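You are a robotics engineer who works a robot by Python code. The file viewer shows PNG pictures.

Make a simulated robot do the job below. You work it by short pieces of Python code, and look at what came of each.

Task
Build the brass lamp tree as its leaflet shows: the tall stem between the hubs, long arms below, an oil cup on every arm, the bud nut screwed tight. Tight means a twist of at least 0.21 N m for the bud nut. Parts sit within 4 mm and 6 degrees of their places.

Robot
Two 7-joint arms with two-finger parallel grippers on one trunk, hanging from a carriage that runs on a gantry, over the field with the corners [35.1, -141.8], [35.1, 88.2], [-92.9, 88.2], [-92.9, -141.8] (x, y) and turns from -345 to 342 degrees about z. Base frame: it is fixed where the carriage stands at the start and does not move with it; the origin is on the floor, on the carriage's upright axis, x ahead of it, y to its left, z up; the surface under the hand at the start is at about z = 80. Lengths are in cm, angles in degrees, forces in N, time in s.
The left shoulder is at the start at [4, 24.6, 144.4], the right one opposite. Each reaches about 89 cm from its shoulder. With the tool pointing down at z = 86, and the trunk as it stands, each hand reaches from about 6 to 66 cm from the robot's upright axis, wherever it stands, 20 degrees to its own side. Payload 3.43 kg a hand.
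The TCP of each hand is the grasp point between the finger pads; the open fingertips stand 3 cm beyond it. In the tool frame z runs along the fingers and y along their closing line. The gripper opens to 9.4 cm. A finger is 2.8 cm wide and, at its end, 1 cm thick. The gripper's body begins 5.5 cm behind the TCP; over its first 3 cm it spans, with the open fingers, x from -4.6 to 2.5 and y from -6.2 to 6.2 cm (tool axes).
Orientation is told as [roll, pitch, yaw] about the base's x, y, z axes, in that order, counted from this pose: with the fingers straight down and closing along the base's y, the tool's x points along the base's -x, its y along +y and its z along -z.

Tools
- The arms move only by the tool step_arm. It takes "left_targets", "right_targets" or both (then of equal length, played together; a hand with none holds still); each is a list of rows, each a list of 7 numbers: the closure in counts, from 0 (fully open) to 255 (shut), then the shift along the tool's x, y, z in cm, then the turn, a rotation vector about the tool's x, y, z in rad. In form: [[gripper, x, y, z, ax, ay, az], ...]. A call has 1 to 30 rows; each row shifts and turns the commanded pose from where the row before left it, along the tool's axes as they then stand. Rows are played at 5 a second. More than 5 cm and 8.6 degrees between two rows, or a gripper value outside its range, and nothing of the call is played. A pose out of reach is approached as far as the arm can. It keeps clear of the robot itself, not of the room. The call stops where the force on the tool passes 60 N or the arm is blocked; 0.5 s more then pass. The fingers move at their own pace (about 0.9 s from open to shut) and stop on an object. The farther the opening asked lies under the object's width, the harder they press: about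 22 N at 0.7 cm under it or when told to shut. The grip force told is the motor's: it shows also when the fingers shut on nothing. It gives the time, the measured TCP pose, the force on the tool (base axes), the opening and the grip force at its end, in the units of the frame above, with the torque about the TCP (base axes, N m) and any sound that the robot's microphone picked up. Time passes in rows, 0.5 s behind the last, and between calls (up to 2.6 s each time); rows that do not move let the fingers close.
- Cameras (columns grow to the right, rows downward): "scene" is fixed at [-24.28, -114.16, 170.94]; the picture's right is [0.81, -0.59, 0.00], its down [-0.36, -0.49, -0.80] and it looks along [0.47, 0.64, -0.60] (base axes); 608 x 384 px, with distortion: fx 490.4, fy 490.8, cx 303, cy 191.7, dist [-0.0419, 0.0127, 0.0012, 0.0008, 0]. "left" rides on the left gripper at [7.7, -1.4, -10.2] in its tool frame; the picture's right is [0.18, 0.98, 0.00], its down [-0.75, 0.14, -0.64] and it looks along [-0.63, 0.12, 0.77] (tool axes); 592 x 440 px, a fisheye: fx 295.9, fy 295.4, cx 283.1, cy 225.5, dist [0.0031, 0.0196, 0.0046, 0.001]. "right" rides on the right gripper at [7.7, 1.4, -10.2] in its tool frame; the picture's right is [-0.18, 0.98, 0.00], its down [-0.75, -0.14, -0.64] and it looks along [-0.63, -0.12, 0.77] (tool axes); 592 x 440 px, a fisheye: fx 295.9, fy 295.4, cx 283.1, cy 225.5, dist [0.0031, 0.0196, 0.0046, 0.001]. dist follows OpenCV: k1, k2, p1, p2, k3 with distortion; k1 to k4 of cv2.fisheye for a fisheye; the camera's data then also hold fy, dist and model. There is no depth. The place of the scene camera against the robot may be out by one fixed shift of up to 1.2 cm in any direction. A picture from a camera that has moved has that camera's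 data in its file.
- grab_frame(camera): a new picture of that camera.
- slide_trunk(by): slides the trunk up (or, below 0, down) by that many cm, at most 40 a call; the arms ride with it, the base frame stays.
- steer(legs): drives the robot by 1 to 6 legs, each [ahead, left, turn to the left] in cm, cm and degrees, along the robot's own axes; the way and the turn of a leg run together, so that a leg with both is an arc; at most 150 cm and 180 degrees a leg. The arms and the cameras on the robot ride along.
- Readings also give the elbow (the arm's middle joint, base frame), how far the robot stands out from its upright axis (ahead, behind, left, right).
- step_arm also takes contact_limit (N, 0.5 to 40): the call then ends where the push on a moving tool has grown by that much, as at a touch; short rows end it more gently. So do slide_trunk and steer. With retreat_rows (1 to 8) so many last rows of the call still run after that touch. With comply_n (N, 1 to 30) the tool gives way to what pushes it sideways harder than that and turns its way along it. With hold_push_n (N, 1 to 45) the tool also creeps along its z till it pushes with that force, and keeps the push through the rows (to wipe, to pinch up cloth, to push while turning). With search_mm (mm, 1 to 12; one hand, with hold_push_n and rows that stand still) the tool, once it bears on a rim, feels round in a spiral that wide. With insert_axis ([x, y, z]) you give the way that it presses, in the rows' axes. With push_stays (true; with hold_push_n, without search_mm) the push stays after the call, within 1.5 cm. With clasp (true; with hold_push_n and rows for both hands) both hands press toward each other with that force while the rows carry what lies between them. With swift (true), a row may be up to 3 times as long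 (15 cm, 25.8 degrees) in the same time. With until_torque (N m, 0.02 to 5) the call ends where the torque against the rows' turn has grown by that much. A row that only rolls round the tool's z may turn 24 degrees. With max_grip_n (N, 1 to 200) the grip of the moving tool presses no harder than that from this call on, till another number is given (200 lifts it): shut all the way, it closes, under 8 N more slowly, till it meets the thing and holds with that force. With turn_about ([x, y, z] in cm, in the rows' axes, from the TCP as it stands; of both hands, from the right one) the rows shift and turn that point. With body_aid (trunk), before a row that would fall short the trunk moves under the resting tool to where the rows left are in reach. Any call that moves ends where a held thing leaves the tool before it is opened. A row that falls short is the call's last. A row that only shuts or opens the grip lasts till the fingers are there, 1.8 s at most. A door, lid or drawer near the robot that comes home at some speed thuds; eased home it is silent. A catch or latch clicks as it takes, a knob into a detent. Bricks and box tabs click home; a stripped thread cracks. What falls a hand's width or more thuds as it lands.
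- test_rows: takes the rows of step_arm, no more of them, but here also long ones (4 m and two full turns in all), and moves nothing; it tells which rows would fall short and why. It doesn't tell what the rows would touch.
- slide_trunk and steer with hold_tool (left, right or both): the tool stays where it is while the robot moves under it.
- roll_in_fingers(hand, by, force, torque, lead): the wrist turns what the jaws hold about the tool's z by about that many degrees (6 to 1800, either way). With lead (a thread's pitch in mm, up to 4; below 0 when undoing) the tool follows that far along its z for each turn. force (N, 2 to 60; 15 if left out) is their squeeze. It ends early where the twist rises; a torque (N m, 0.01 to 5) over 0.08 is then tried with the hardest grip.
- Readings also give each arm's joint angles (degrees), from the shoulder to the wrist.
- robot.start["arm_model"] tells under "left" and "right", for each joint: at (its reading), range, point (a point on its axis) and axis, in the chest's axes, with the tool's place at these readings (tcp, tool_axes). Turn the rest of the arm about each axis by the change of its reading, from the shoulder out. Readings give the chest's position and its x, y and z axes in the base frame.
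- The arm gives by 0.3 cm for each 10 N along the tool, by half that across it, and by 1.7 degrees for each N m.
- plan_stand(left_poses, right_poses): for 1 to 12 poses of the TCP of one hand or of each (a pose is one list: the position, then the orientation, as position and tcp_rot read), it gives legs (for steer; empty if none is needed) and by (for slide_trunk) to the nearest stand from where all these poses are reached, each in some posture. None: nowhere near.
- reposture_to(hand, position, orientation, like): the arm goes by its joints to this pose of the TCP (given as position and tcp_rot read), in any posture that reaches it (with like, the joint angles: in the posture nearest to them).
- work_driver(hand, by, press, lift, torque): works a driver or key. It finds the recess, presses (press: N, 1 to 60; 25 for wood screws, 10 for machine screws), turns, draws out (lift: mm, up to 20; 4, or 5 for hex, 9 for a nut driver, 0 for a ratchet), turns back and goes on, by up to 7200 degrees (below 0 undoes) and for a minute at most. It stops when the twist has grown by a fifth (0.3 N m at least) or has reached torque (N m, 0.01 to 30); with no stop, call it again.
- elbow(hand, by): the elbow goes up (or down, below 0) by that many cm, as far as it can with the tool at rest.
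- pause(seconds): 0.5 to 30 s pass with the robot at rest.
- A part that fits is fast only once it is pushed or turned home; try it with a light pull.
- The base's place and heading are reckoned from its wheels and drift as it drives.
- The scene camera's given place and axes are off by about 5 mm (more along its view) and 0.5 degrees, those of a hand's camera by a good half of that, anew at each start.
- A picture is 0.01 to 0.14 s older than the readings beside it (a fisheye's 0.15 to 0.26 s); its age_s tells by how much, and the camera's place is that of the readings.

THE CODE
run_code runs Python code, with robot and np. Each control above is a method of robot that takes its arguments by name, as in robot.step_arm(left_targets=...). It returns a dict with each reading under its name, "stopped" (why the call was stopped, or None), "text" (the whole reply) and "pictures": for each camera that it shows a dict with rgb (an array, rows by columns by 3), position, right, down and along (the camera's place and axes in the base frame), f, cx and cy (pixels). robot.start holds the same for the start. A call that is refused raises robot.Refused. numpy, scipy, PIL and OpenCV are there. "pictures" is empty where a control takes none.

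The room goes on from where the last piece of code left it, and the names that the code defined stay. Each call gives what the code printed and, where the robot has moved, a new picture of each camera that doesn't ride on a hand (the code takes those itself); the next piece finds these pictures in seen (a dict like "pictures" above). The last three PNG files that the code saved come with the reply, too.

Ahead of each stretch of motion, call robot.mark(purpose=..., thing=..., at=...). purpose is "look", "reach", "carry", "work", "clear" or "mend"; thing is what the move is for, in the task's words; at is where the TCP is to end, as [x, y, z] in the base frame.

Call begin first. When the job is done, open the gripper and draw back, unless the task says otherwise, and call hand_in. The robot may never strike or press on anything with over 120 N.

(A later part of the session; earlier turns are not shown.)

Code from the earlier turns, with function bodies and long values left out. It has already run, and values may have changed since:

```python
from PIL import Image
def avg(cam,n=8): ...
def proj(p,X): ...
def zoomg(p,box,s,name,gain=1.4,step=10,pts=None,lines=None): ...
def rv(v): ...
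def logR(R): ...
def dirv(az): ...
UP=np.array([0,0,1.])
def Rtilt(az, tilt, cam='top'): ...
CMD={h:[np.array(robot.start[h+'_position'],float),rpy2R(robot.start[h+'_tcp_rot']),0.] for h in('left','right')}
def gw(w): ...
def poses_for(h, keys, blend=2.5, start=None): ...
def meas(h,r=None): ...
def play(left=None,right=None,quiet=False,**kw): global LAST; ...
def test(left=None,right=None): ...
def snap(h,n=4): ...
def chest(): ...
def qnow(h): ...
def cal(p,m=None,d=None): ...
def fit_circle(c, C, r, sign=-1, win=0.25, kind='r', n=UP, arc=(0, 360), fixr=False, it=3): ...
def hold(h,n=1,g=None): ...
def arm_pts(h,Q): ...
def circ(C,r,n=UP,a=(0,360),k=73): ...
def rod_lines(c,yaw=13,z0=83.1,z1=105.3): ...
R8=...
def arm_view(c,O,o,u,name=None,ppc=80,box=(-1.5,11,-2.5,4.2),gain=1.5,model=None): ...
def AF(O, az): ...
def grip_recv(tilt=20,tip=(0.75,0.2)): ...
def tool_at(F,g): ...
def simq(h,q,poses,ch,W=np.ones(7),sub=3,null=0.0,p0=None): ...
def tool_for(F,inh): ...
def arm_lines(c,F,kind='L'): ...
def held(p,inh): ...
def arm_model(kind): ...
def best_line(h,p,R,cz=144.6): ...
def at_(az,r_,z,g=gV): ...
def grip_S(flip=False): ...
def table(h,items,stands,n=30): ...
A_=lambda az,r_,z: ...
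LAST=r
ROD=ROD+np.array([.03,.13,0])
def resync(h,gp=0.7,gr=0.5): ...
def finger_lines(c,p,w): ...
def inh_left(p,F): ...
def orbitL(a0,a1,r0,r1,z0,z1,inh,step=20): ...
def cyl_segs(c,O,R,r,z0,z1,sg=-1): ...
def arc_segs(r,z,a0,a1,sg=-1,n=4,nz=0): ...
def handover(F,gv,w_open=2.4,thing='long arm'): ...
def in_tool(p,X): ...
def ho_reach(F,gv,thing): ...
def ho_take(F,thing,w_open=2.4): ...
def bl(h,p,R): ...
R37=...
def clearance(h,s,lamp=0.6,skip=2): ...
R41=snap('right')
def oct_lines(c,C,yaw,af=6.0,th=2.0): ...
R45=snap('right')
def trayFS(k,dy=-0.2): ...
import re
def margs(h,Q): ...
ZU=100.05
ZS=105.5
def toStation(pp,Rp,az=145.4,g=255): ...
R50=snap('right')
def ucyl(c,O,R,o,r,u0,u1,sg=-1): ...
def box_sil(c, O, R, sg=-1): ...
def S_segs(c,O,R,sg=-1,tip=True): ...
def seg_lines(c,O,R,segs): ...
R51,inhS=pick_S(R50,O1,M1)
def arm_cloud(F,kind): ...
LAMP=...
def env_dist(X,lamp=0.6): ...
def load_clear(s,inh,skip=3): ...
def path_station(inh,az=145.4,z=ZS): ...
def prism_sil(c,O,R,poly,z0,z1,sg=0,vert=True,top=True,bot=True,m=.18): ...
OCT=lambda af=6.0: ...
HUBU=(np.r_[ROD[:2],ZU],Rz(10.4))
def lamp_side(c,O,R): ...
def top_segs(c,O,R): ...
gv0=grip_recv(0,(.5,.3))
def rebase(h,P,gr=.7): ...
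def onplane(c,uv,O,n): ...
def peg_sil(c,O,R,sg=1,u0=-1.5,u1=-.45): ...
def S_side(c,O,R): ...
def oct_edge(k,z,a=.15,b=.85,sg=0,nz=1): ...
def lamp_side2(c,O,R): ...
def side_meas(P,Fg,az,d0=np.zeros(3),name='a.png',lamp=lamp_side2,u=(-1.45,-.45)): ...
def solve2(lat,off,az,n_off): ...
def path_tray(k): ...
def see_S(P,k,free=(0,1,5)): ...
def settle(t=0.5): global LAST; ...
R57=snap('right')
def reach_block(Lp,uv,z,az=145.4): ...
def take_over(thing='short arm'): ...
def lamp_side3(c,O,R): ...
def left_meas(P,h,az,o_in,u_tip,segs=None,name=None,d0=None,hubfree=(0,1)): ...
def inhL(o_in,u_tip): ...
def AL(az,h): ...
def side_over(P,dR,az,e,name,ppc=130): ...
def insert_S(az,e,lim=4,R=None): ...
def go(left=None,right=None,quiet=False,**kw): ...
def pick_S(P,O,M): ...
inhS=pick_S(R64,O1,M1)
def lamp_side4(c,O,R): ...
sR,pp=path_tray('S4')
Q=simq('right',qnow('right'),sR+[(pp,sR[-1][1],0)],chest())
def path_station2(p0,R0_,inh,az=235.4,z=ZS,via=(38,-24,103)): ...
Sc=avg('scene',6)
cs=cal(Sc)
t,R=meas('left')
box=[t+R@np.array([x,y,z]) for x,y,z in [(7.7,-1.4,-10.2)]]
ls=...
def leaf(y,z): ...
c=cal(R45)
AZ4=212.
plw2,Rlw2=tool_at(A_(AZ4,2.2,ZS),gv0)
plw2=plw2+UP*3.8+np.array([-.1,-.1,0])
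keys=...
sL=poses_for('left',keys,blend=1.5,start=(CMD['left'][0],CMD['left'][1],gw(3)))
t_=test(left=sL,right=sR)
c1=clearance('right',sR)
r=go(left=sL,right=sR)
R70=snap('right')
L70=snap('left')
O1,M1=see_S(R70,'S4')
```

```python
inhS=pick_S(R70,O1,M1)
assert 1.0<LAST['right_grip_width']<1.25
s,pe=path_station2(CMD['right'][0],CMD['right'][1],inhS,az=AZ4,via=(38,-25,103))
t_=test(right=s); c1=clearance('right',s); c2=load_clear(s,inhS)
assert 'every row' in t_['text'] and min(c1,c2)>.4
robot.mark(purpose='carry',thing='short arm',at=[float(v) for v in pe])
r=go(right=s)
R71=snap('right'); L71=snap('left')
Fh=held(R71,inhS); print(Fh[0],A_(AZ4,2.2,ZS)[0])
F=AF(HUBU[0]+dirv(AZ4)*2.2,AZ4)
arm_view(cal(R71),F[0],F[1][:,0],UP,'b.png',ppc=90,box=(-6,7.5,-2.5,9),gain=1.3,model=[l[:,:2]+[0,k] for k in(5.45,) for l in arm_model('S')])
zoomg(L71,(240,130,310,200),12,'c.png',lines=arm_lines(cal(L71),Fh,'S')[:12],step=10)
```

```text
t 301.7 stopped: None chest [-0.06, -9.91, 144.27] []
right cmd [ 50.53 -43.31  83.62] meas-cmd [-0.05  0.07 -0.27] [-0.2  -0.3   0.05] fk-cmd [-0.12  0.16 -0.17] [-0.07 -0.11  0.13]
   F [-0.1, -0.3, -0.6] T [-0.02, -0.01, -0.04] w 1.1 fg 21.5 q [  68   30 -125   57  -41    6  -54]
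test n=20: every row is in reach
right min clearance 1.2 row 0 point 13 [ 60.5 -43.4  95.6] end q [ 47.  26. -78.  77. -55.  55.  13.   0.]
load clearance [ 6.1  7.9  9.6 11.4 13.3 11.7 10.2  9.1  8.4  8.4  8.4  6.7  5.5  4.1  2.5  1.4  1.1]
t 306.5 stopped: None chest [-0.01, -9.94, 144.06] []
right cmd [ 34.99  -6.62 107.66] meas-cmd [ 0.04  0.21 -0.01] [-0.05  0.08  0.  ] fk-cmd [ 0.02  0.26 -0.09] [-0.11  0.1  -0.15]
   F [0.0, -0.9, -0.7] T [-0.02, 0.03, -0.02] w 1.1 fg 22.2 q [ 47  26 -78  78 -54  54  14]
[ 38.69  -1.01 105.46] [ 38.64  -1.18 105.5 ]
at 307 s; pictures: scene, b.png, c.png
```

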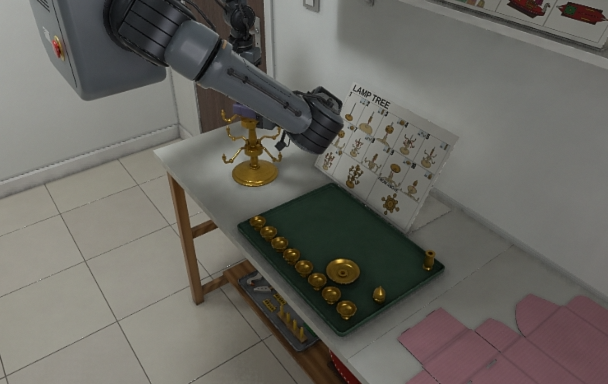

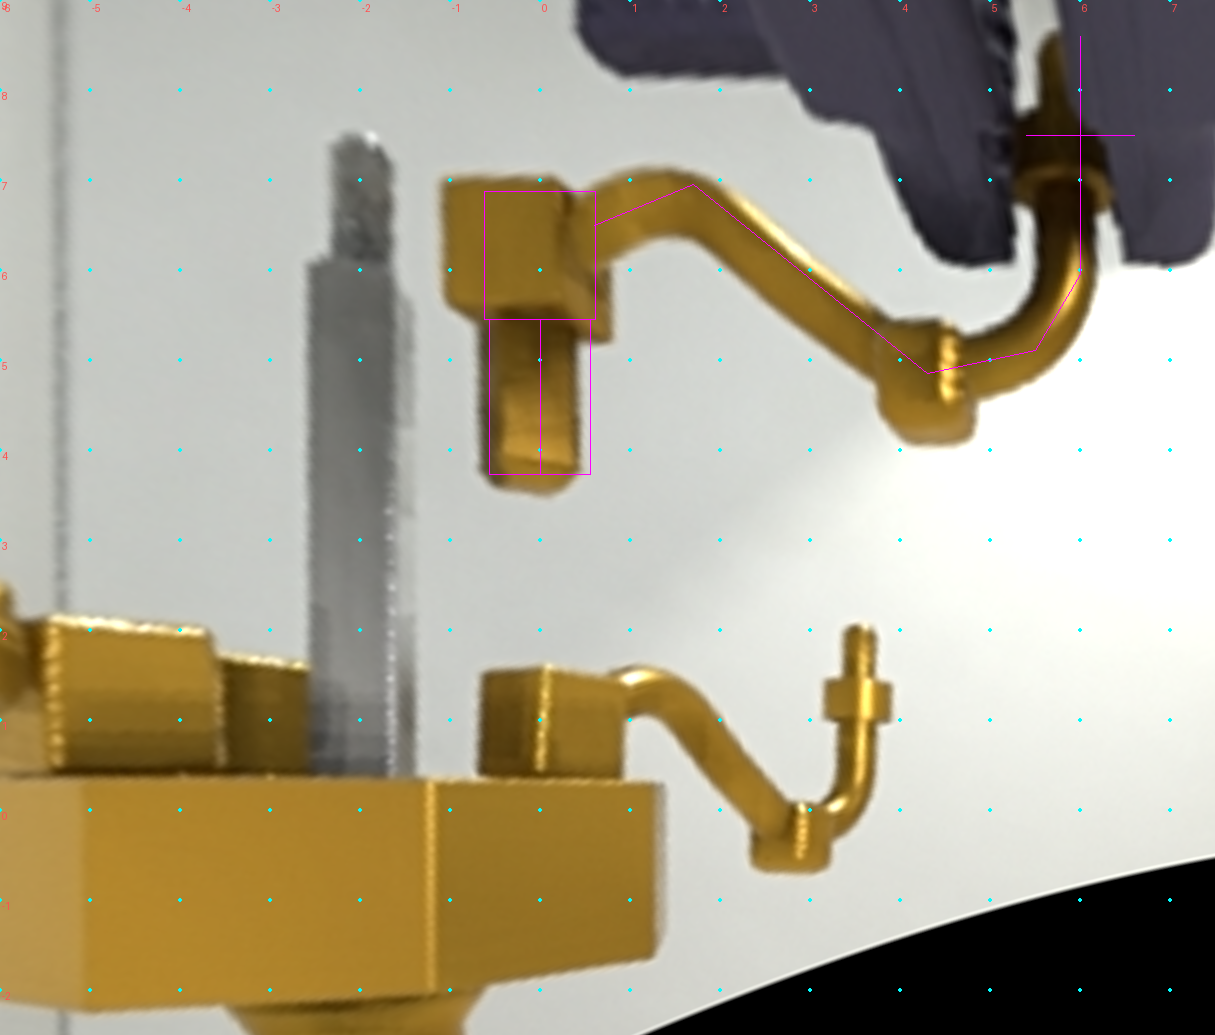

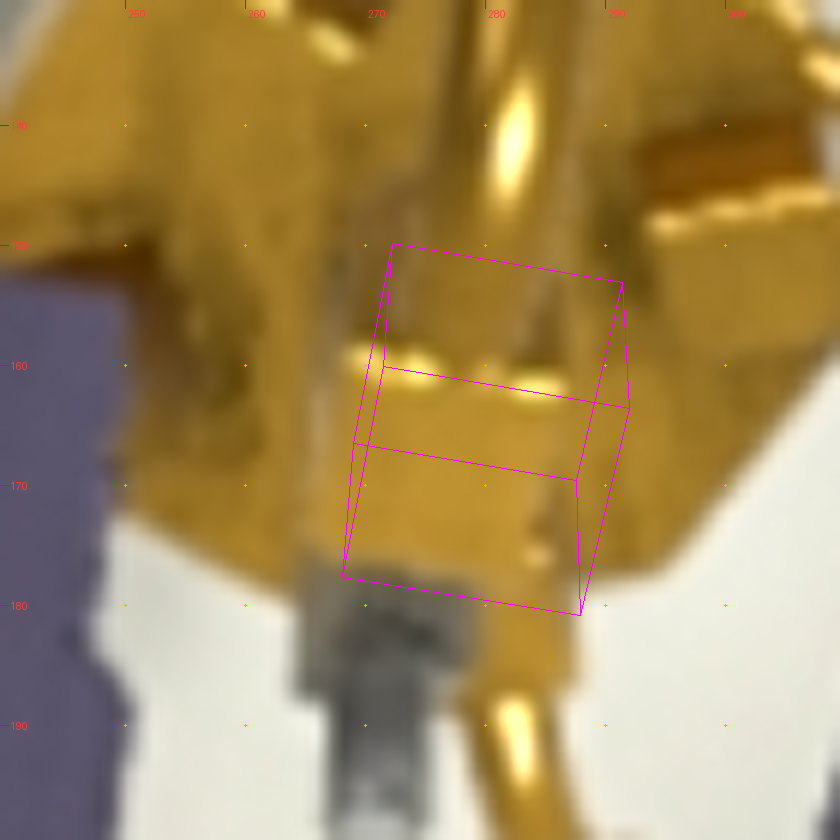

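```python
gv0=grip_recv(0,(.58,.3))
R72,L72=reach_block(L71,(276,169.2),105.22,az=AZ4)
```

```text
block [ 38.89  -1.16 105.22]
t 308.3 stopped: None chest [-0.01, -9.94, 144.06] []
left cmd [ 38.4   -1.47 108.52] meas-cmd [-0.15 -0.09  0.01] [ 0.05 -0.08  0.  ] fk-cmd [-0.05 -0.05  0.06] [ 0.06 -0.06  0.02]
   F [-0.3, 0.1, 0.5] T [0.01, -0.01, -0.02] w 3.21 fg 0.0 q [ 111   12 -133  116  -48    4 -141]
at 308 s; pictures: scene, a.png, b.png
```

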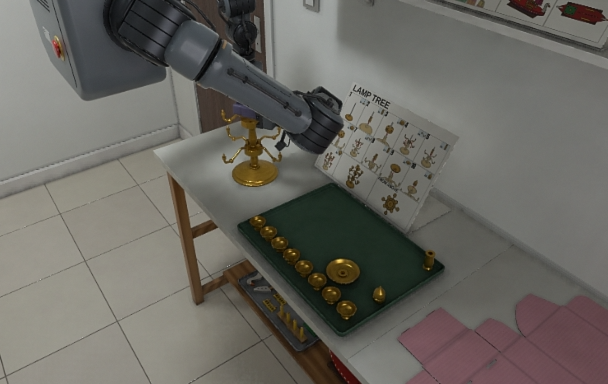

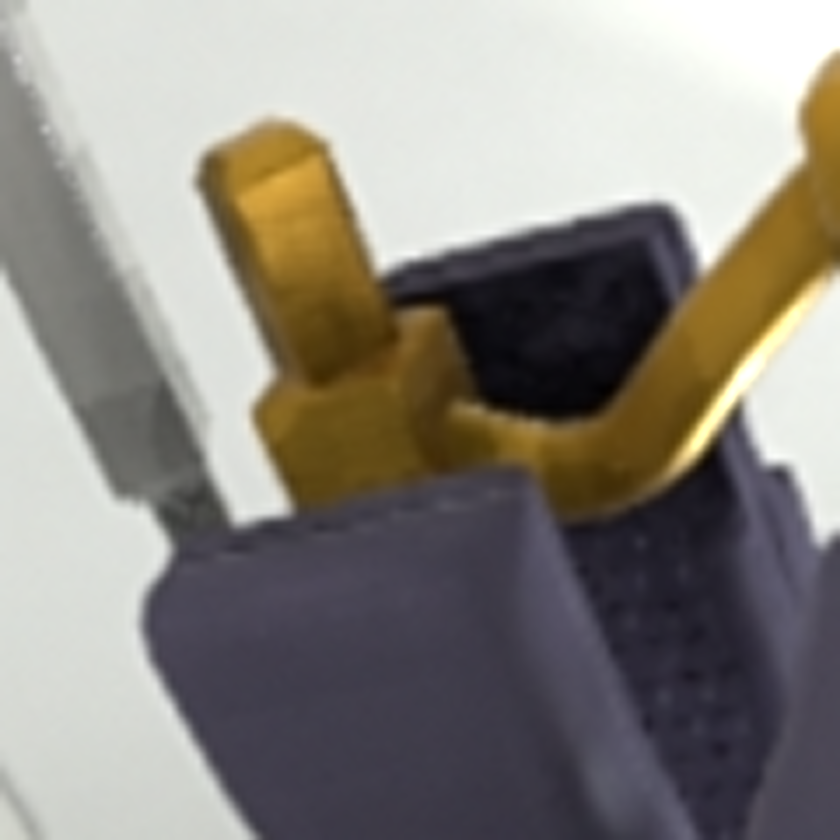

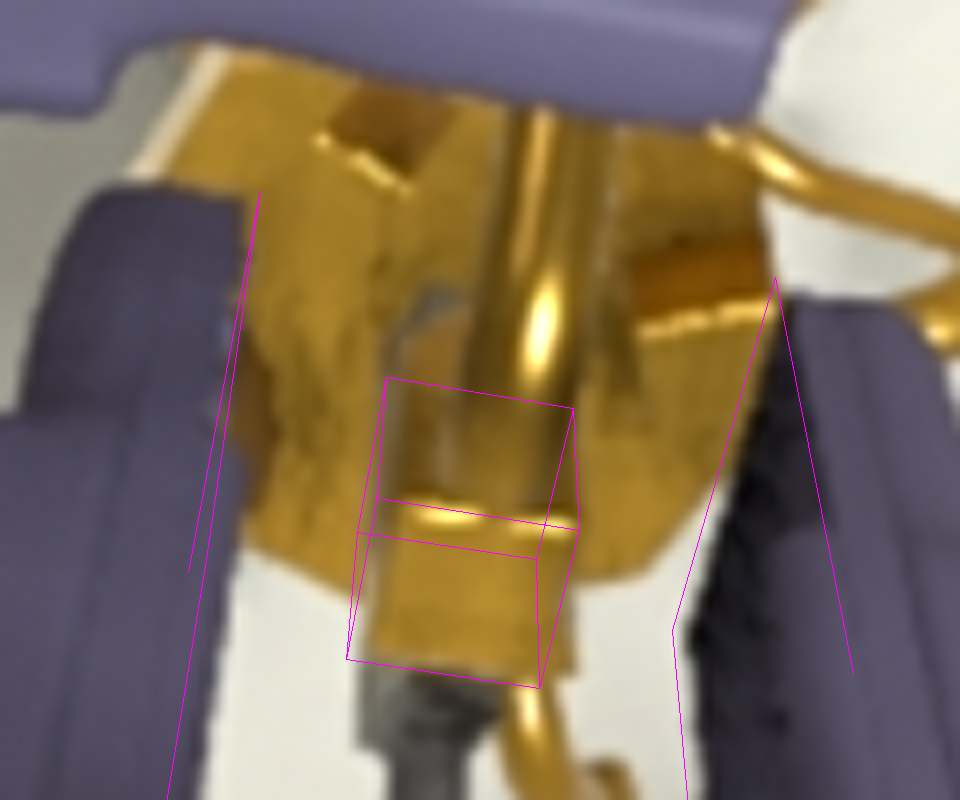

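```python
R73,L73=take_over()
rebase('left',L73,.5); rebase('right',R73,0)
inl=inhL(.62,.27); hubL=HUBU[0]+np.array([-.1,-.08,.08])
keys=[(None,None,None,-1.5)]+[(*tool_for(AL(az,h),inl),None,v,5.) for az,h,v in[(222,3.8,1.2),(235.4,2.7,1.2),(235.4,2.45,.5)]]
sL=poses_for('left',keys,blend=1.5)
pr=CMD['right'][0]-CMD['right'][1][:,2]*6.5
sR=poses_for('right',[(pr,None,None,2.5)],blend=1.5)
t_=test(left=sL,right=sR); clearance('left',sL); clearance('right',sR); c2=load_clear(sL,inl,0)
assert 'every row' in t_['text']
robot.mark(purpose='carry',thing='short arm',at=[float(v) for v in sL[-1][0]])
r=go(left=sL,right=sR)
R74=snap('right',6); L74=snap('left',6)
def lamp_side5(c,O,R): return prism_sil(c,O,R,OCT(),-2,0,sg=1,bot=False,top=False,m=.3)+[s for s in prism_sil(c,O,R,OCT(),-2,0,sg=1,vert=False,top=False,m=.3)]
lat,off,dR=side_meas(R74,2.45,235.4,np.array([0,.15,.3]),lamp=lamp_side5,name='a.png',u=(-.75,-.2))
e=left_meas(L74,2.45,235.4,.62,.27,name='b.png')
side_over(R74,dR,235.4,e,'c.png',150)
```

```text
t 309.3 stopped: None chest [-0.01, -9.94, 144.06] []
left cmd [ 38.4   -1.47 108.52] meas-cmd [-0.15 -0.09  0.01] [ 0.05 -0.08  0.  ] fk-cmd [-0.05 -0.05  0.06] [ 0.06 -0.06  0.02]
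   F [0.0, 0.7, -0.1] T [-0.01, 0.0, 0.0] w 1.13 fg 22.2 q [ 111   12 -133  116  -48    4 -141]
[0.3, -0.4, -0.4] [-0.01, -0.01, 0.02]
[0.3, 0.2, 0.0] 1.13
test n=9: every row is in reach
left min clearance 4.5 row 8 point 10 [ 41.4   1.4 111.4] end q [ 105.   12. -131.  112.  -50.    1. -120.    0.]
right min clearance 4.3 row 0 point 12 [ 40.3 -14.7  98.6] end q [ 54.  29. -85.  71. -58.  65.   8.   0.]
load clearance [0.9 0.9 1.  1.1 1.2 1.2 1.  0.6 0.5]
t 313.4 stopped: None chest [-0.08, -10.04, 144.16] []
left cmd [ 38.81  -2.41 105.85] meas-cmd [0.03 0.06 0.01] [0.28 0.05 0.2 ] fk-cmd [-0.03  0.    0.13] [0.3  0.07 0.12]
   F [-0.2, -0.3, 0.2] T [0.0, -0.01, 0.04] w 1.13 fg 22.3 q [ 102   14 -127  111  -55    0 -122]
right cmd [ 38.53 -11.85 107.6 ] meas-cmd [ 0.02 -0.12 -0.14] [-0.06  0.08 -0.1 ] fk-cmd [-0.02 -0.25 -0.07] [-0.13  0.1  -0.15]
   F [0.5, -0.1, 0.5] T [0.01, 0.03, 0.02] w 2.75 fg 0.0 q [ 54  29 -85  71 -58  65   8]
fit [-0.24  0.18 -0.03  0.    0.    0.  ] res 0.09
    [0.0, 1.1, 0.1, 0.6, -0.1]
lamp [-0.27  0.28  0.27] view az 101 peg offset to the left of the view -0.052 edges [ 0.01 -0.  ]
fit [-0.09  0.03  0.    0.    0.    0.  ] res 0.24
    [-0.1, 0.1, -0.1, 0.2, 0.2, -0.4]
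hub-HUBU [-0.08 -0.16  0.11] peg from socket (o,u,n) [-0.09  2.45  0.04] rot (o,u,n) [-0.18  0.16 -0.18]
at 313 s; pictures: scene, a.png, b.png, c.png
```

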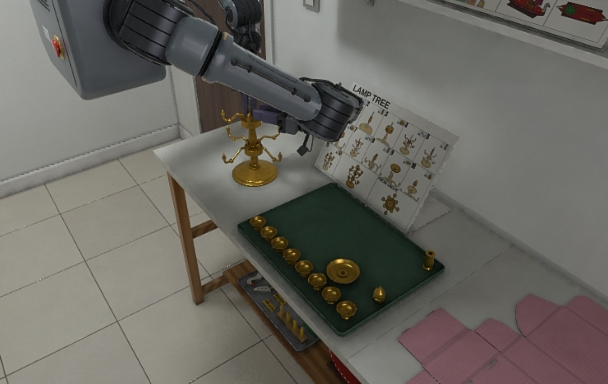

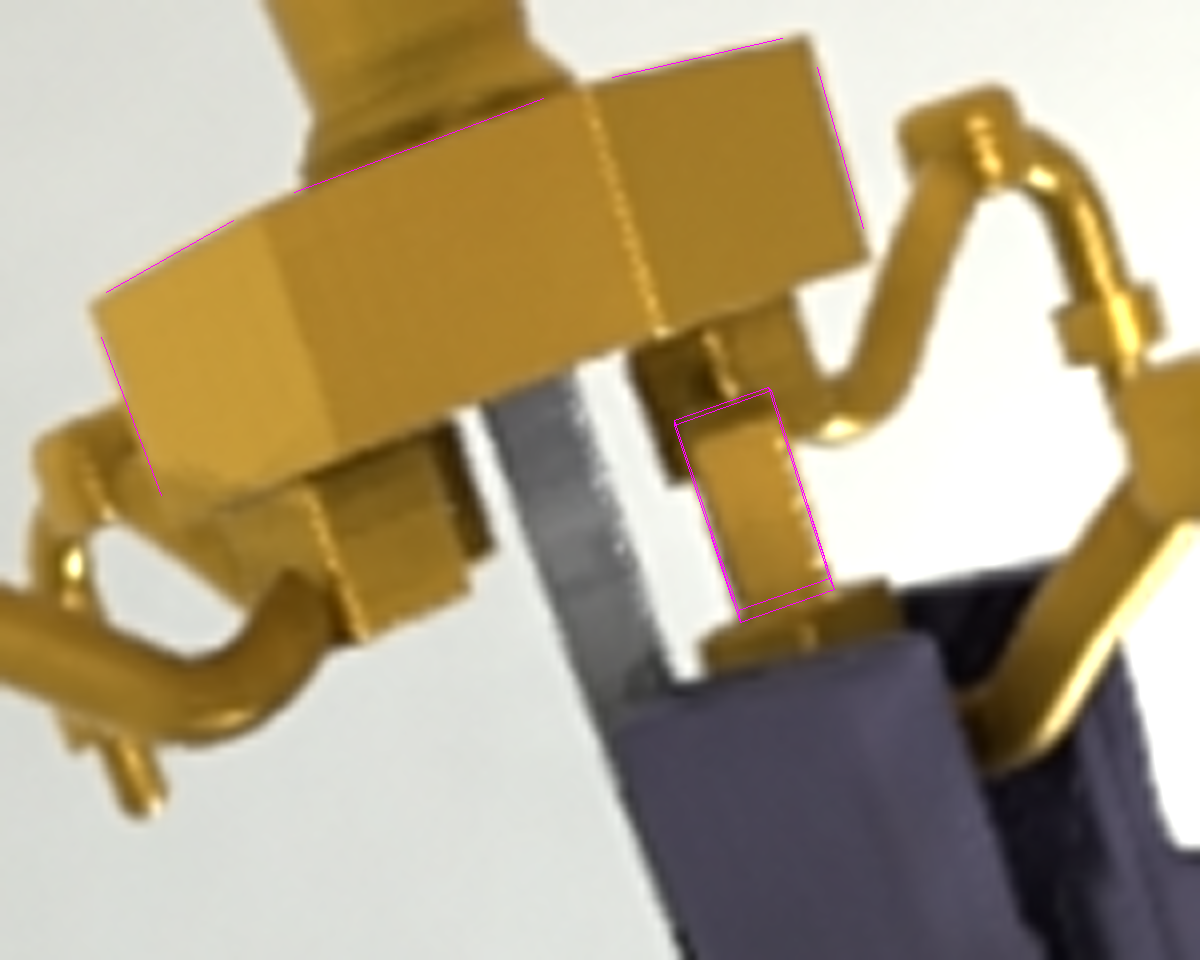

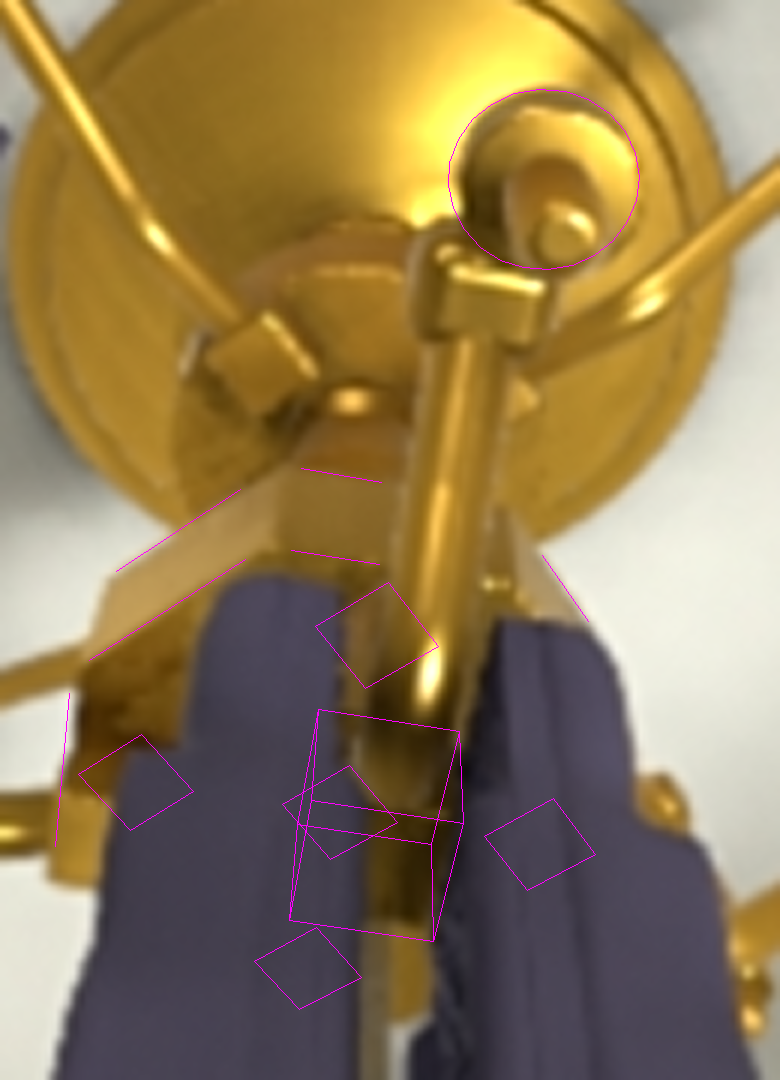

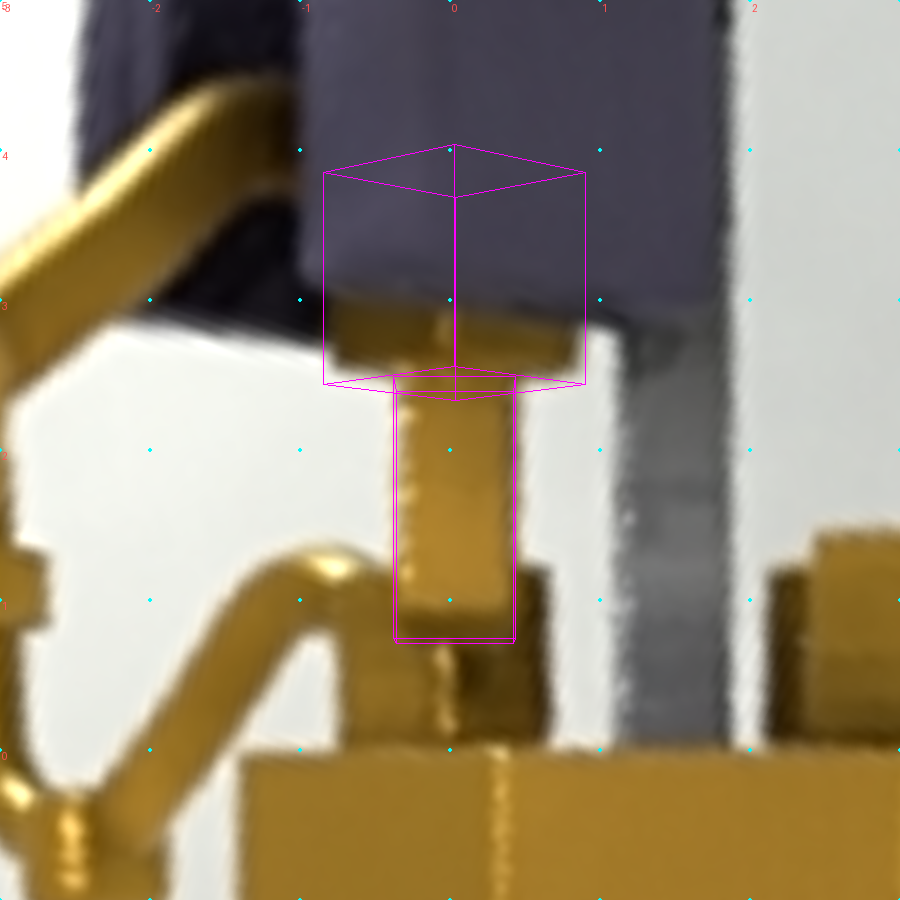

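```python
r=insert_S(235.4,(-.07,2.55,.02))
settle(); R75=snap('right',4); side_over(R75,dR,235.4,np.array([0,0,0]),'a.png',150)
c=cal(R75); zoomg(R75,(0,0,592,440),2,'b.png',step=0,gain=1.1)
```

```text
t 318.0 stopped: stopped in row 21 (left hand): the force on the tool changed by as much as was asked; the commanded pose now lies on the row's line, as far along as the tool got chest [0.11, -9.94, 144.43] []
left cmd [ 38.79  -2.48 103.49] meas-cmd [0.11 0.1  0.01] [0.28 0.05 0.2 ] fk-cmd [ 0.2   0.07 -0.01] [0.25 0.03 0.13]
   F [-0.9, -0.1, 0.6] T [-0.02, 0.01, -0.01] w 1.14 fg 22.3 q [  96   15 -126  108  -56   -4 -124]
moved [-0.02 -0.07 -2.36] of [-0.02 -0.07 -3.  ]
at 319 s; pictures: scene, a.png, b.png
```

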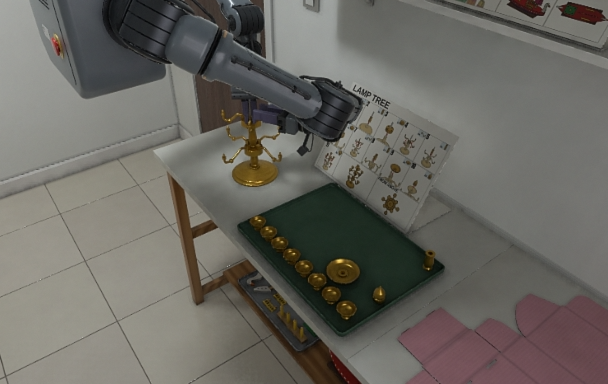

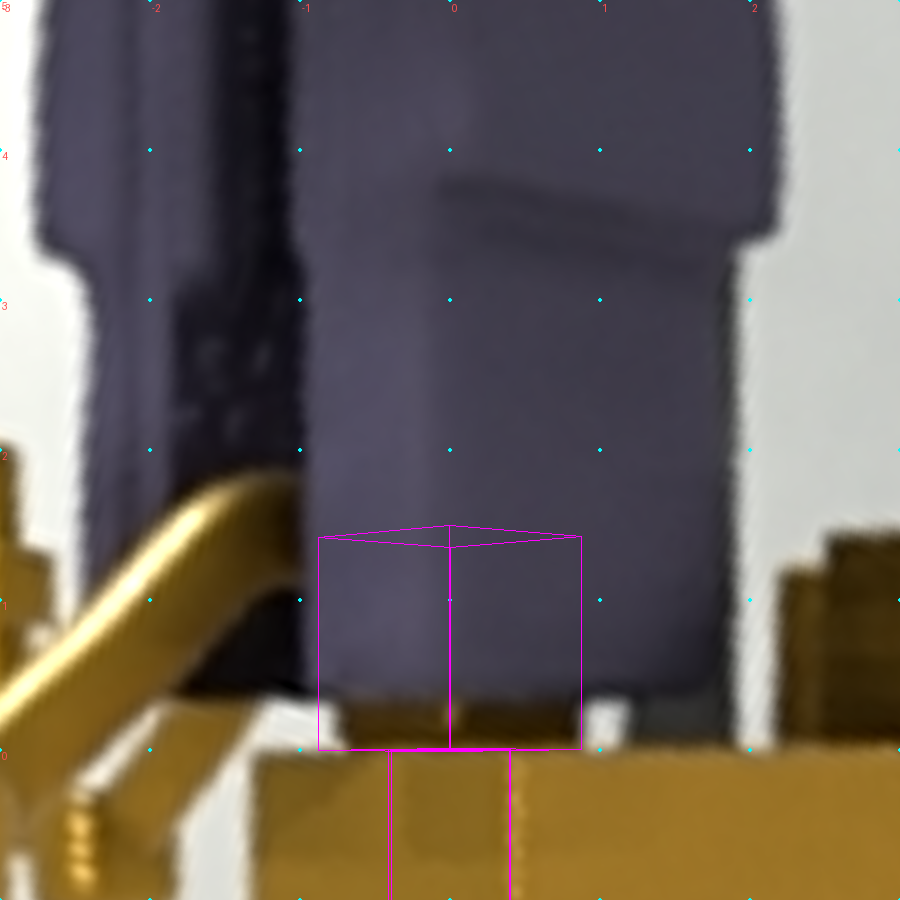

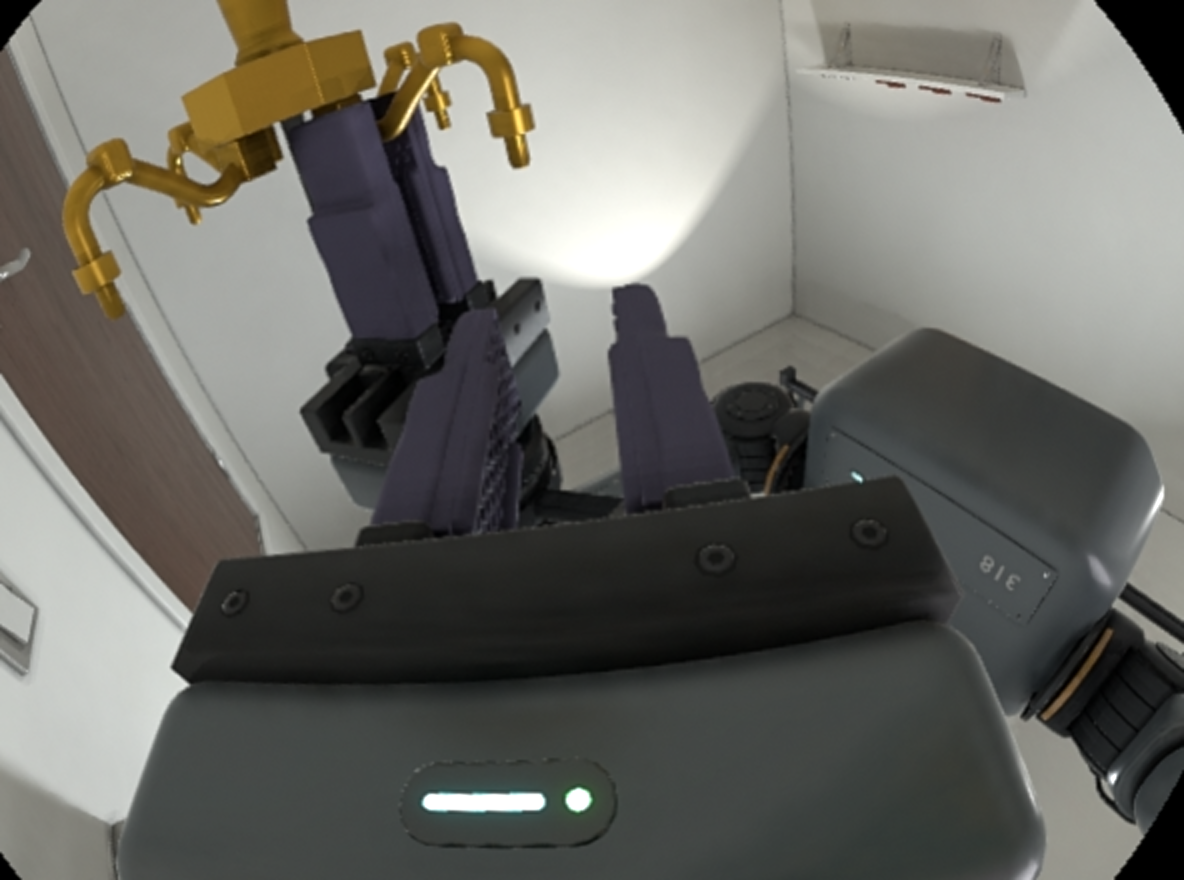

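```python
LAMP.append(arm_cloud(A_(235.4,2.2,ZU),'S'))
names=[k for k,v in globals().items() if isinstance(v,dict) and 'rgb' in v and 'hand' in v and re.fullmatch(r'[RL]\w{1,3}',k)]
def best_views(X,n=6,minel=0,maxel=90):
    out=[]
    for k in names:
        c=cal(globals()[k]); uv=proj(c,X); d=c['position']-X; el=np.degrees(np.arcsin(d[2]/np.linalg.norm(d)))
        if 15<uv[0]<577 and 10<uv[1]<250 and -d@c['along']>0 and minel<=el<=maxel: out.append((round(float(np.linalg.norm(d)),1),k,round(el),tuple(uv.round().astype(int))))
    return sorted(out)[:n]
for nm,X in [('stem3',(53.2,-62.7,83)),('dish',(34.05,-51.7,81)),('nut',(35.9,-63.1,82.5)),('cup3',(26.4,-45.5,82)),('cup7',(26.4,-23.5,82))]:
    print(nm,[(a,b,c_,tuple(map(int,d))) for a,b,c_,d in best_views(np.array(X),8)])
for tl in (0,20,35,50):
    print(tl,bl('right',np.array([53.2,-62.7,85.5]),Rtilt(0,tl)),'||',bl('right',np.array([40.5,0,106]),Rtilt(10.4,tl)))
print(bl('left',np.array([38.9,8.8,102.5]),Rtilt(280.4,90)))
```

```text
stem3 [(16.9, 'R41', 51, (122, 248)), (18.0, 'Ra', 65, (390, 162)), (18.0, 'Rb', 65, (390, 162)), (18.2, 'R2p', 48, (501, 135)), (21.1, 'R37', 62, (377, 136)), (21.4, 'R8', 37, (432, 15)), (23.4, 'R70', 38, (572, 94)), (30.5, 'R1p', 56, (399, 104))]
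dish [(16.2, 'R51', 53, (440, 148)), (19.2, 'R50', 58, (416, 125)), (19.2, 'R58', 42, (429, 229)), (21.8, 'R57', 49, (411, 197)), (21.8, 'R57b', 49, (410, 197)), (43.6, 'R0', 71, (201, 83)), (63.2, 'L17', 20, (526, 246)), (66.2, 'L55', 31, (23, 213))]
nut [(16.4, 'R41', 56, (423, 122)), (19.2, 'R40', 61, (411, 148)), (24.2, 'R50', 38, (571, 102)), (25.9, 'R57', 35, (550, 171)), (25.9, 'R57b', 35, (550, 171)), (28.8, 'R64', 31, (527, 227)), (47.2, 'R0', 57, (133, 118)), (78.9, 'L64', 30, (23, 218))]
cup3 [(21.4, 'R50', 46, (332, 241)), (40.7, 'R0', 81, (230, 19)), (62.2, 'L53', 36, (15, 162)), (62.2, 'L54', 36, (15, 163)), (62.2, 'L61', 36, (16, 165)), (62.3, 'L60', 36, (16, 165)), (64.7, 'L64', 39, (29, 151)), (64.7, 'L65', 39, (29, 151))]
cup7 [(14.0, 'R15', 57, (97, 52)), (14.0, 'R16', 57, (98, 53)), (18.4, 'R14', 64, (141, 46)), (19.6, 'R19', 49, (46, 34)), (44.1, 'L55', 50, (72, 105)), (44.4, 'L17', 27, (397, 237)), (45.1, 'L68', 48, (472, 145)), (46.3, 'L53', 52, (83, 95))]
0 [ 37  17  27  29  10 -69 140] m27 | [  58   25 -139   11  -32   43  -65] m8 || [  89   -9 -111   81  -69    2  -10] m14 | [  16  -16  -40   90   -5 -112 -144] m3
20 [ 48  50 -85  48 -31   0 -94] m46 | [  24   38  -16   43  -44  -28 -139] m33 || [  19   -1  -57  101    3  -99 -136] m16 | [  90   -8 -114   95  -67  -22    2] m15
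35 [ 42  56 -89  58  -8  -2 -90] m56 | [  14   43  -22   55  -28  -13 -132] m40 || [  30    9  -75  106    1  -90 -115] m25 | [ 29   3 -60 101 -60 -91 -69] m24
50 [  18   51  -54   57    3    1 -111] m55 | [  48   52 -119   55   24   -6  -74] m28 || [  53    7 -112  103   52  -87 -127] m28 | [ 52   8 -92 104 -48 -87 -46] m28
[  44   59 -105   89   28   52 -125] m42 | [   5   49  -34   87  -43   49 -167] m5
at 319 s; pictures: none, as the robot has not moved
```

```python
def prof(P,C,z0,z1,w,ppc=90,gain=1.5):
    c=cal(P); d=c['position']-np.r_[C[:2],0]; az=np.degrees(np.arctan2(d[1],d[0])); 
    return arm_view(c,np.r_[C[:2],80.3],dirv(az+90),UP,None,ppc=ppc,box=(-w,w,z0,z1),gain=gain)
def hstack(ims,name):
    W=Image.new('RGB',(sum(i.width for i in ims),max(i.height for i in ims))); x=0
    for i in ims: W.paste(i,(x,0)); x+=i.width
    W.save(name)
hstack([prof(R8,np.array([53.2,-62.6]),-1.5,7,2.2),prof(R50,np.array([35.9,-63.1]),-1.5,7,2.2),prof(R57,np.array([35.9,-63.1]),-1.5,7,2.2)],'a.png')
c=cal(R50); 
hstack([arm_view(cal(P),np.array([34.05,-51.7,81.0]),np.array([1.,0,0]),np.array([0,1.,0]),None,ppc=60,box=(-5,5,-5,5)) for P in(R50,R51)],'b.png')
zoomg(R50,(360,180,570,270),6,'c.png',step=0)
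```

```text
at 319 s; pictures: a.png, b.png, c.png
```

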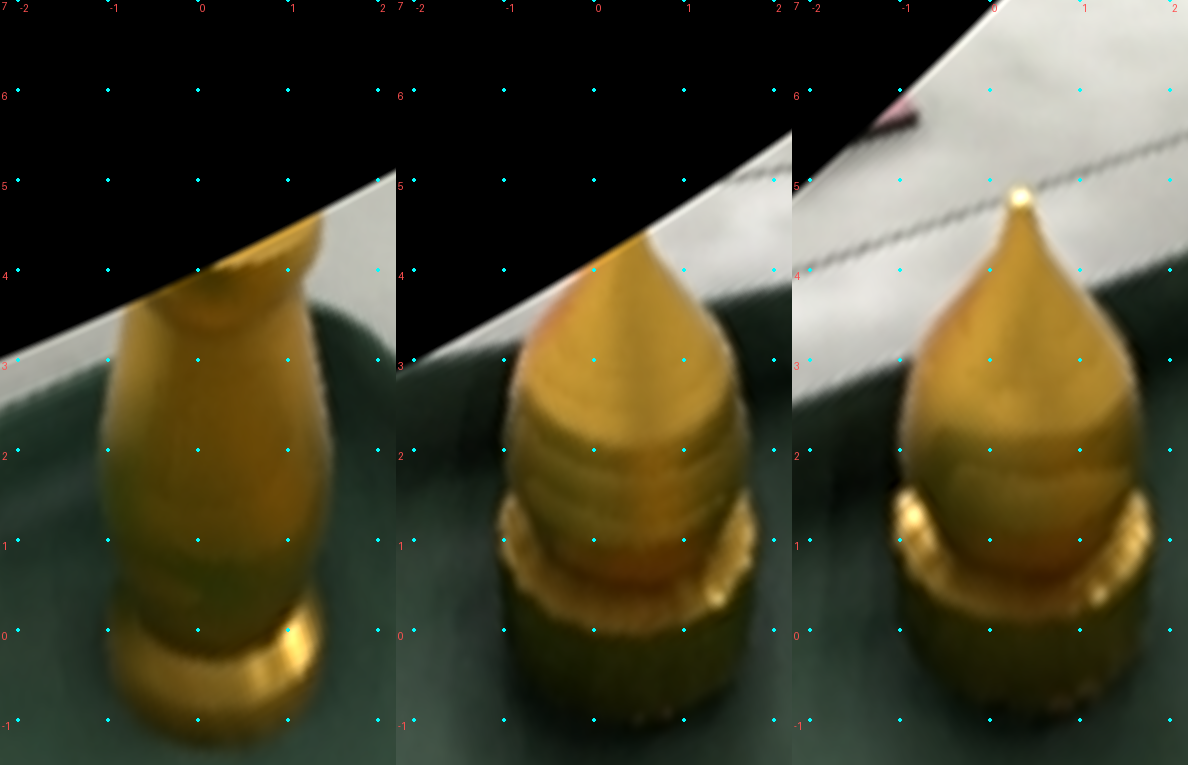

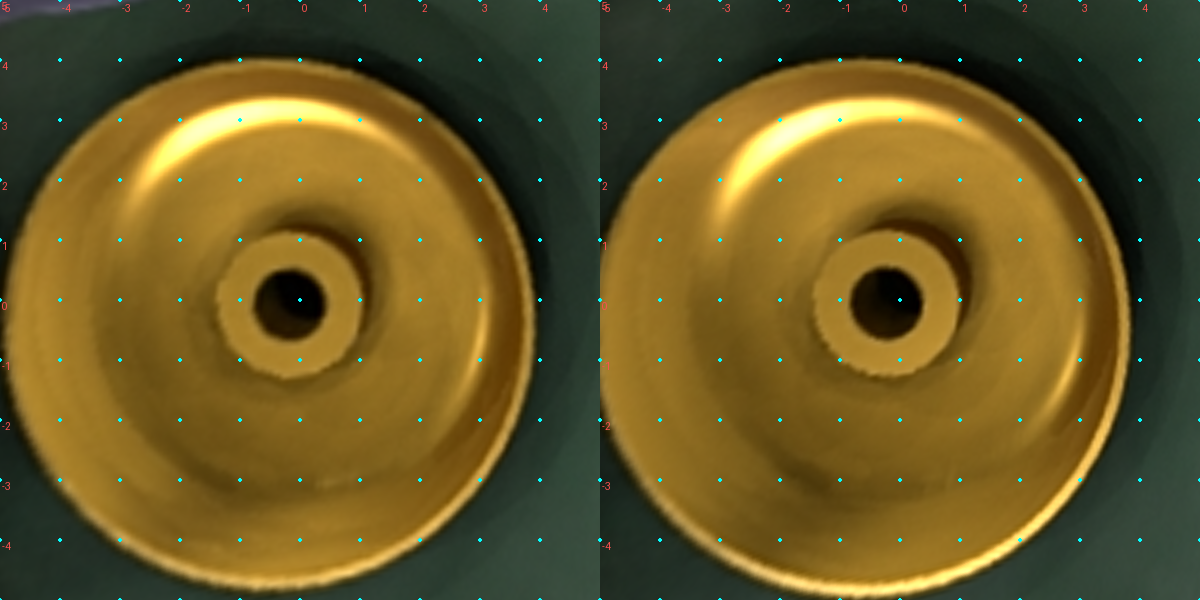

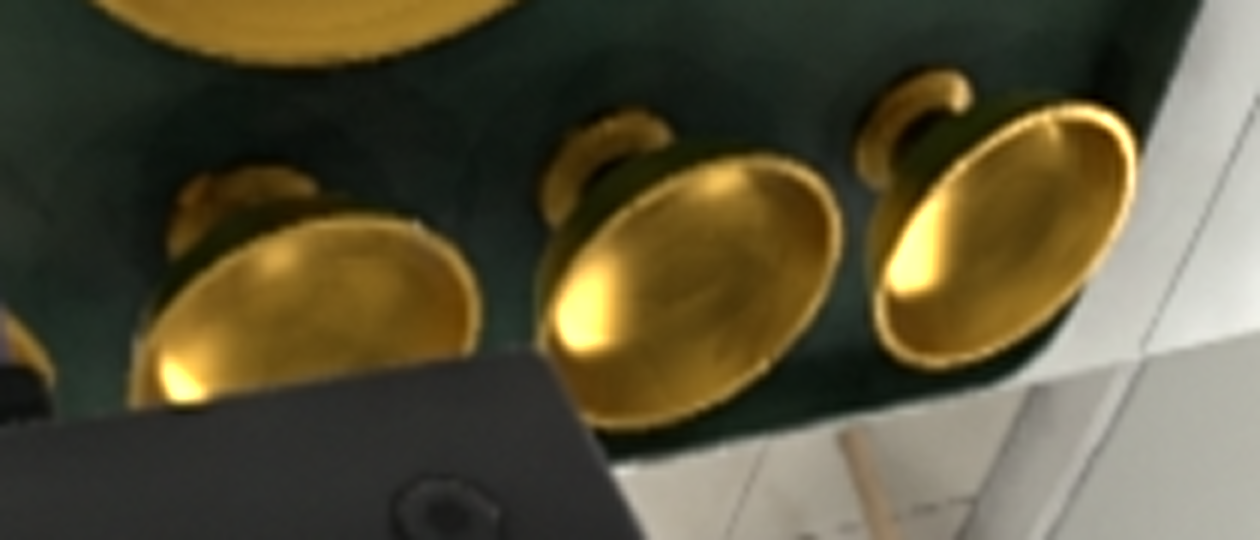

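```python
c=cal(R41); print(fit_circle(c,np.array([53.15,-62.7,85.27]),.61,sign=1)); c=cal(R37); print(fit_circle(c,np.array([53.2,-62.6,85.27]),.61,sign=1))
ST3=np.array([53.15,-62.7,80.3])
def stem_tcp(B,az,tl=35,hc=1.75):
    R=Rtilt(az,tl); return B+UP*hc-(3*R[:,2]-1.4*R[:,0]),R
resync('left'); resync('right')
pg,Rg=stem_tcp(ST3,0); p0,R0_,_=CMD['right']
Rm=Rtilt(-40,0)
sR=poses_for('right',[(p0-R0_[:,2]*2+np.array([-1,-3,0]),rv(logR(Rm@R0_.T)*.15)@R0_,None),(np.array([42,-36,102]),Rm,gw(4.4)),(pg+UP*7+np.array([-1.5,2,0]),Rg,None),(pg+UP*4.2,Rg,None,2.0)])
pW=ROD+dirv(100.4)*11.5+UP*102.5; RW=Rtilt(280.4,90)
pl0,Rl0,_=CMD['left']
sL=poses_for('left',[(pl0+UP*8.5,None,None,2.5),(ROD+dirv(100)*7+UP*113.5,Rtilt(262,25),None),(pW+dirv(100.4)*1.5+UP*5,Rtilt(280.4,75),gw(3)),(pW,RW,None,2.0)],start=(pl0,Rl0,gw(3)))
t_=test(left=sL,right=sR); c1=clearance('right',sR); c2=clearance('left',sL,skip=0)
print(len(sL),len(sR),margs('right',simq('right',qnow('right'),sR,chest())),margs('left',simq('left',qnow('left'),sL,chest())))
for p,R,g in sL: print((p+3*R[:,2]-ROD).round(1),end=' ')
```

```text
(array([ 52.98, -62.87,  85.27]), np.float64(0.6024195990507201), 0.005284282778297955, 72)
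(array([ 53.15, -62.73,  85.27]), np.float64(0.6017254095514197), 0.006144327276857153, 72)
test n=23: every row is in reach
right min clearance 6.8 row 8 point 21 [ 47.5 -37.5 128.1] end q [  63.   61. -120.   69.   -1.   -5.  -76.    0.]
left min clearance 0.8 row 19 point 1 [ 34.1   7.4 102.5] end q [  48.   60. -113.   87.   37.   54. -120.    0.]
20 23 15.186862597698735 21.823058993819345
[ -1.6  -2.4 101. ] [ -1.6  -2.4 102.5] [ -1.6  -2.4 104.8] [ -1.6  -2.3 107.1] [ -1.6  -1.6 108.6] [ -1.6  -0.2 109.4] [ -1.6   1.5 109.8] [ -1.5   3.3 110.2] [ -1.5   4.8 110.4] [ -1.5   5.9 110.2] [ -1.5   6.5 109.6] [ -1.6   7.1 109. ] [ -1.7   7.7 108.4] [ -1.7   8.4 107.8] [ -1.8   9.1 107.3] [ -1.8   9.4 106.4] [ -1.7   9.3 105.2] [ -1.6   8.8 103.8] [ -1.6   8.5 102.8] [ -1.5   8.4 102.5]
at 319 s; pictures: scene
```

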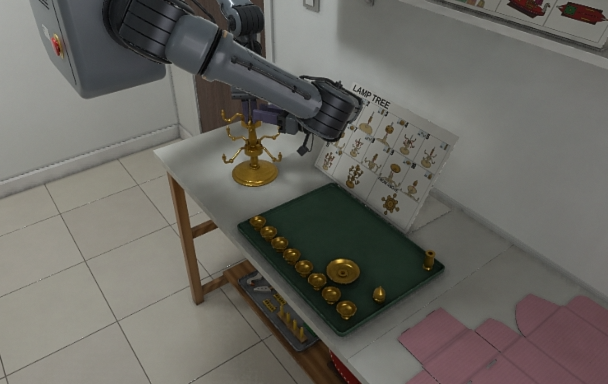

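```python
robot.mark(purpose='clear',thing='short arm',at=[float(v) for v in pW])
r=play(left=hold('left',1,gw(3.0)),quiet=True); assert r['left_grip_width']>2.5
robot.mark(purpose='reach',thing='short stem',at=[float(v) for v in pg])
r=go(left=sL,right=sR)
R76=snap('right'); L76=snap('left',6); c=cal(R76); cl=cal(L76)
Cs=fit_circle(c,np.array([53.05,-62.8,85.27]),.61,sign=1,win=.35); print(Cs)
zoomg(R76,(180,60,420,300),4,'a.png',lines=[proj(c,circ(Cs[0],.6)),proj(c,circ(Cs[0],1.2))],step=0)
zoomg(L76,(0,0,592,440),2,'b.png',step=0,gain=1.1,lines=rod_lines(cl,10.4,100,105.3))
```

```text
t 324.7 stopped: None chest [-0.01, -10.05, 144.59] []
left cmd [ 38.43  11.3  102.5 ] meas-cmd [-0.    0.08  0.09] [-0.14 -0.14 -0.2 ] fk-cmd [-0.01 -0.07  0.11] [-0.15 -0.22  0.09]
   F [-0.4, 0.4, 0.6] T [0.01, 0.01, 0.01] w 3.04 fg 0.0 q [  47   60 -112   86   36   54 -120]
right cmd [ 52.58 -62.7   89.51] meas-cmd [-0.19 -0.16  0.01] [ 0.08 -0.2   0.16] fk-cmd [-0.17 -0.29  0.1 ] [ 0.14 -0.19 -0.01]
   F [-0.8, -0.1, 0.0] T [0.04, -0.01, 0.01] w 4.34 fg 0.0 q [  62   61 -120   69   -1   -4  -76]
(array([ 53.14, -62.72,  85.27]), np.float64(0.6043240759135995), 0.005980487994436567, 72)
at 325 s; pictures: scene, a.png, b.png
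```

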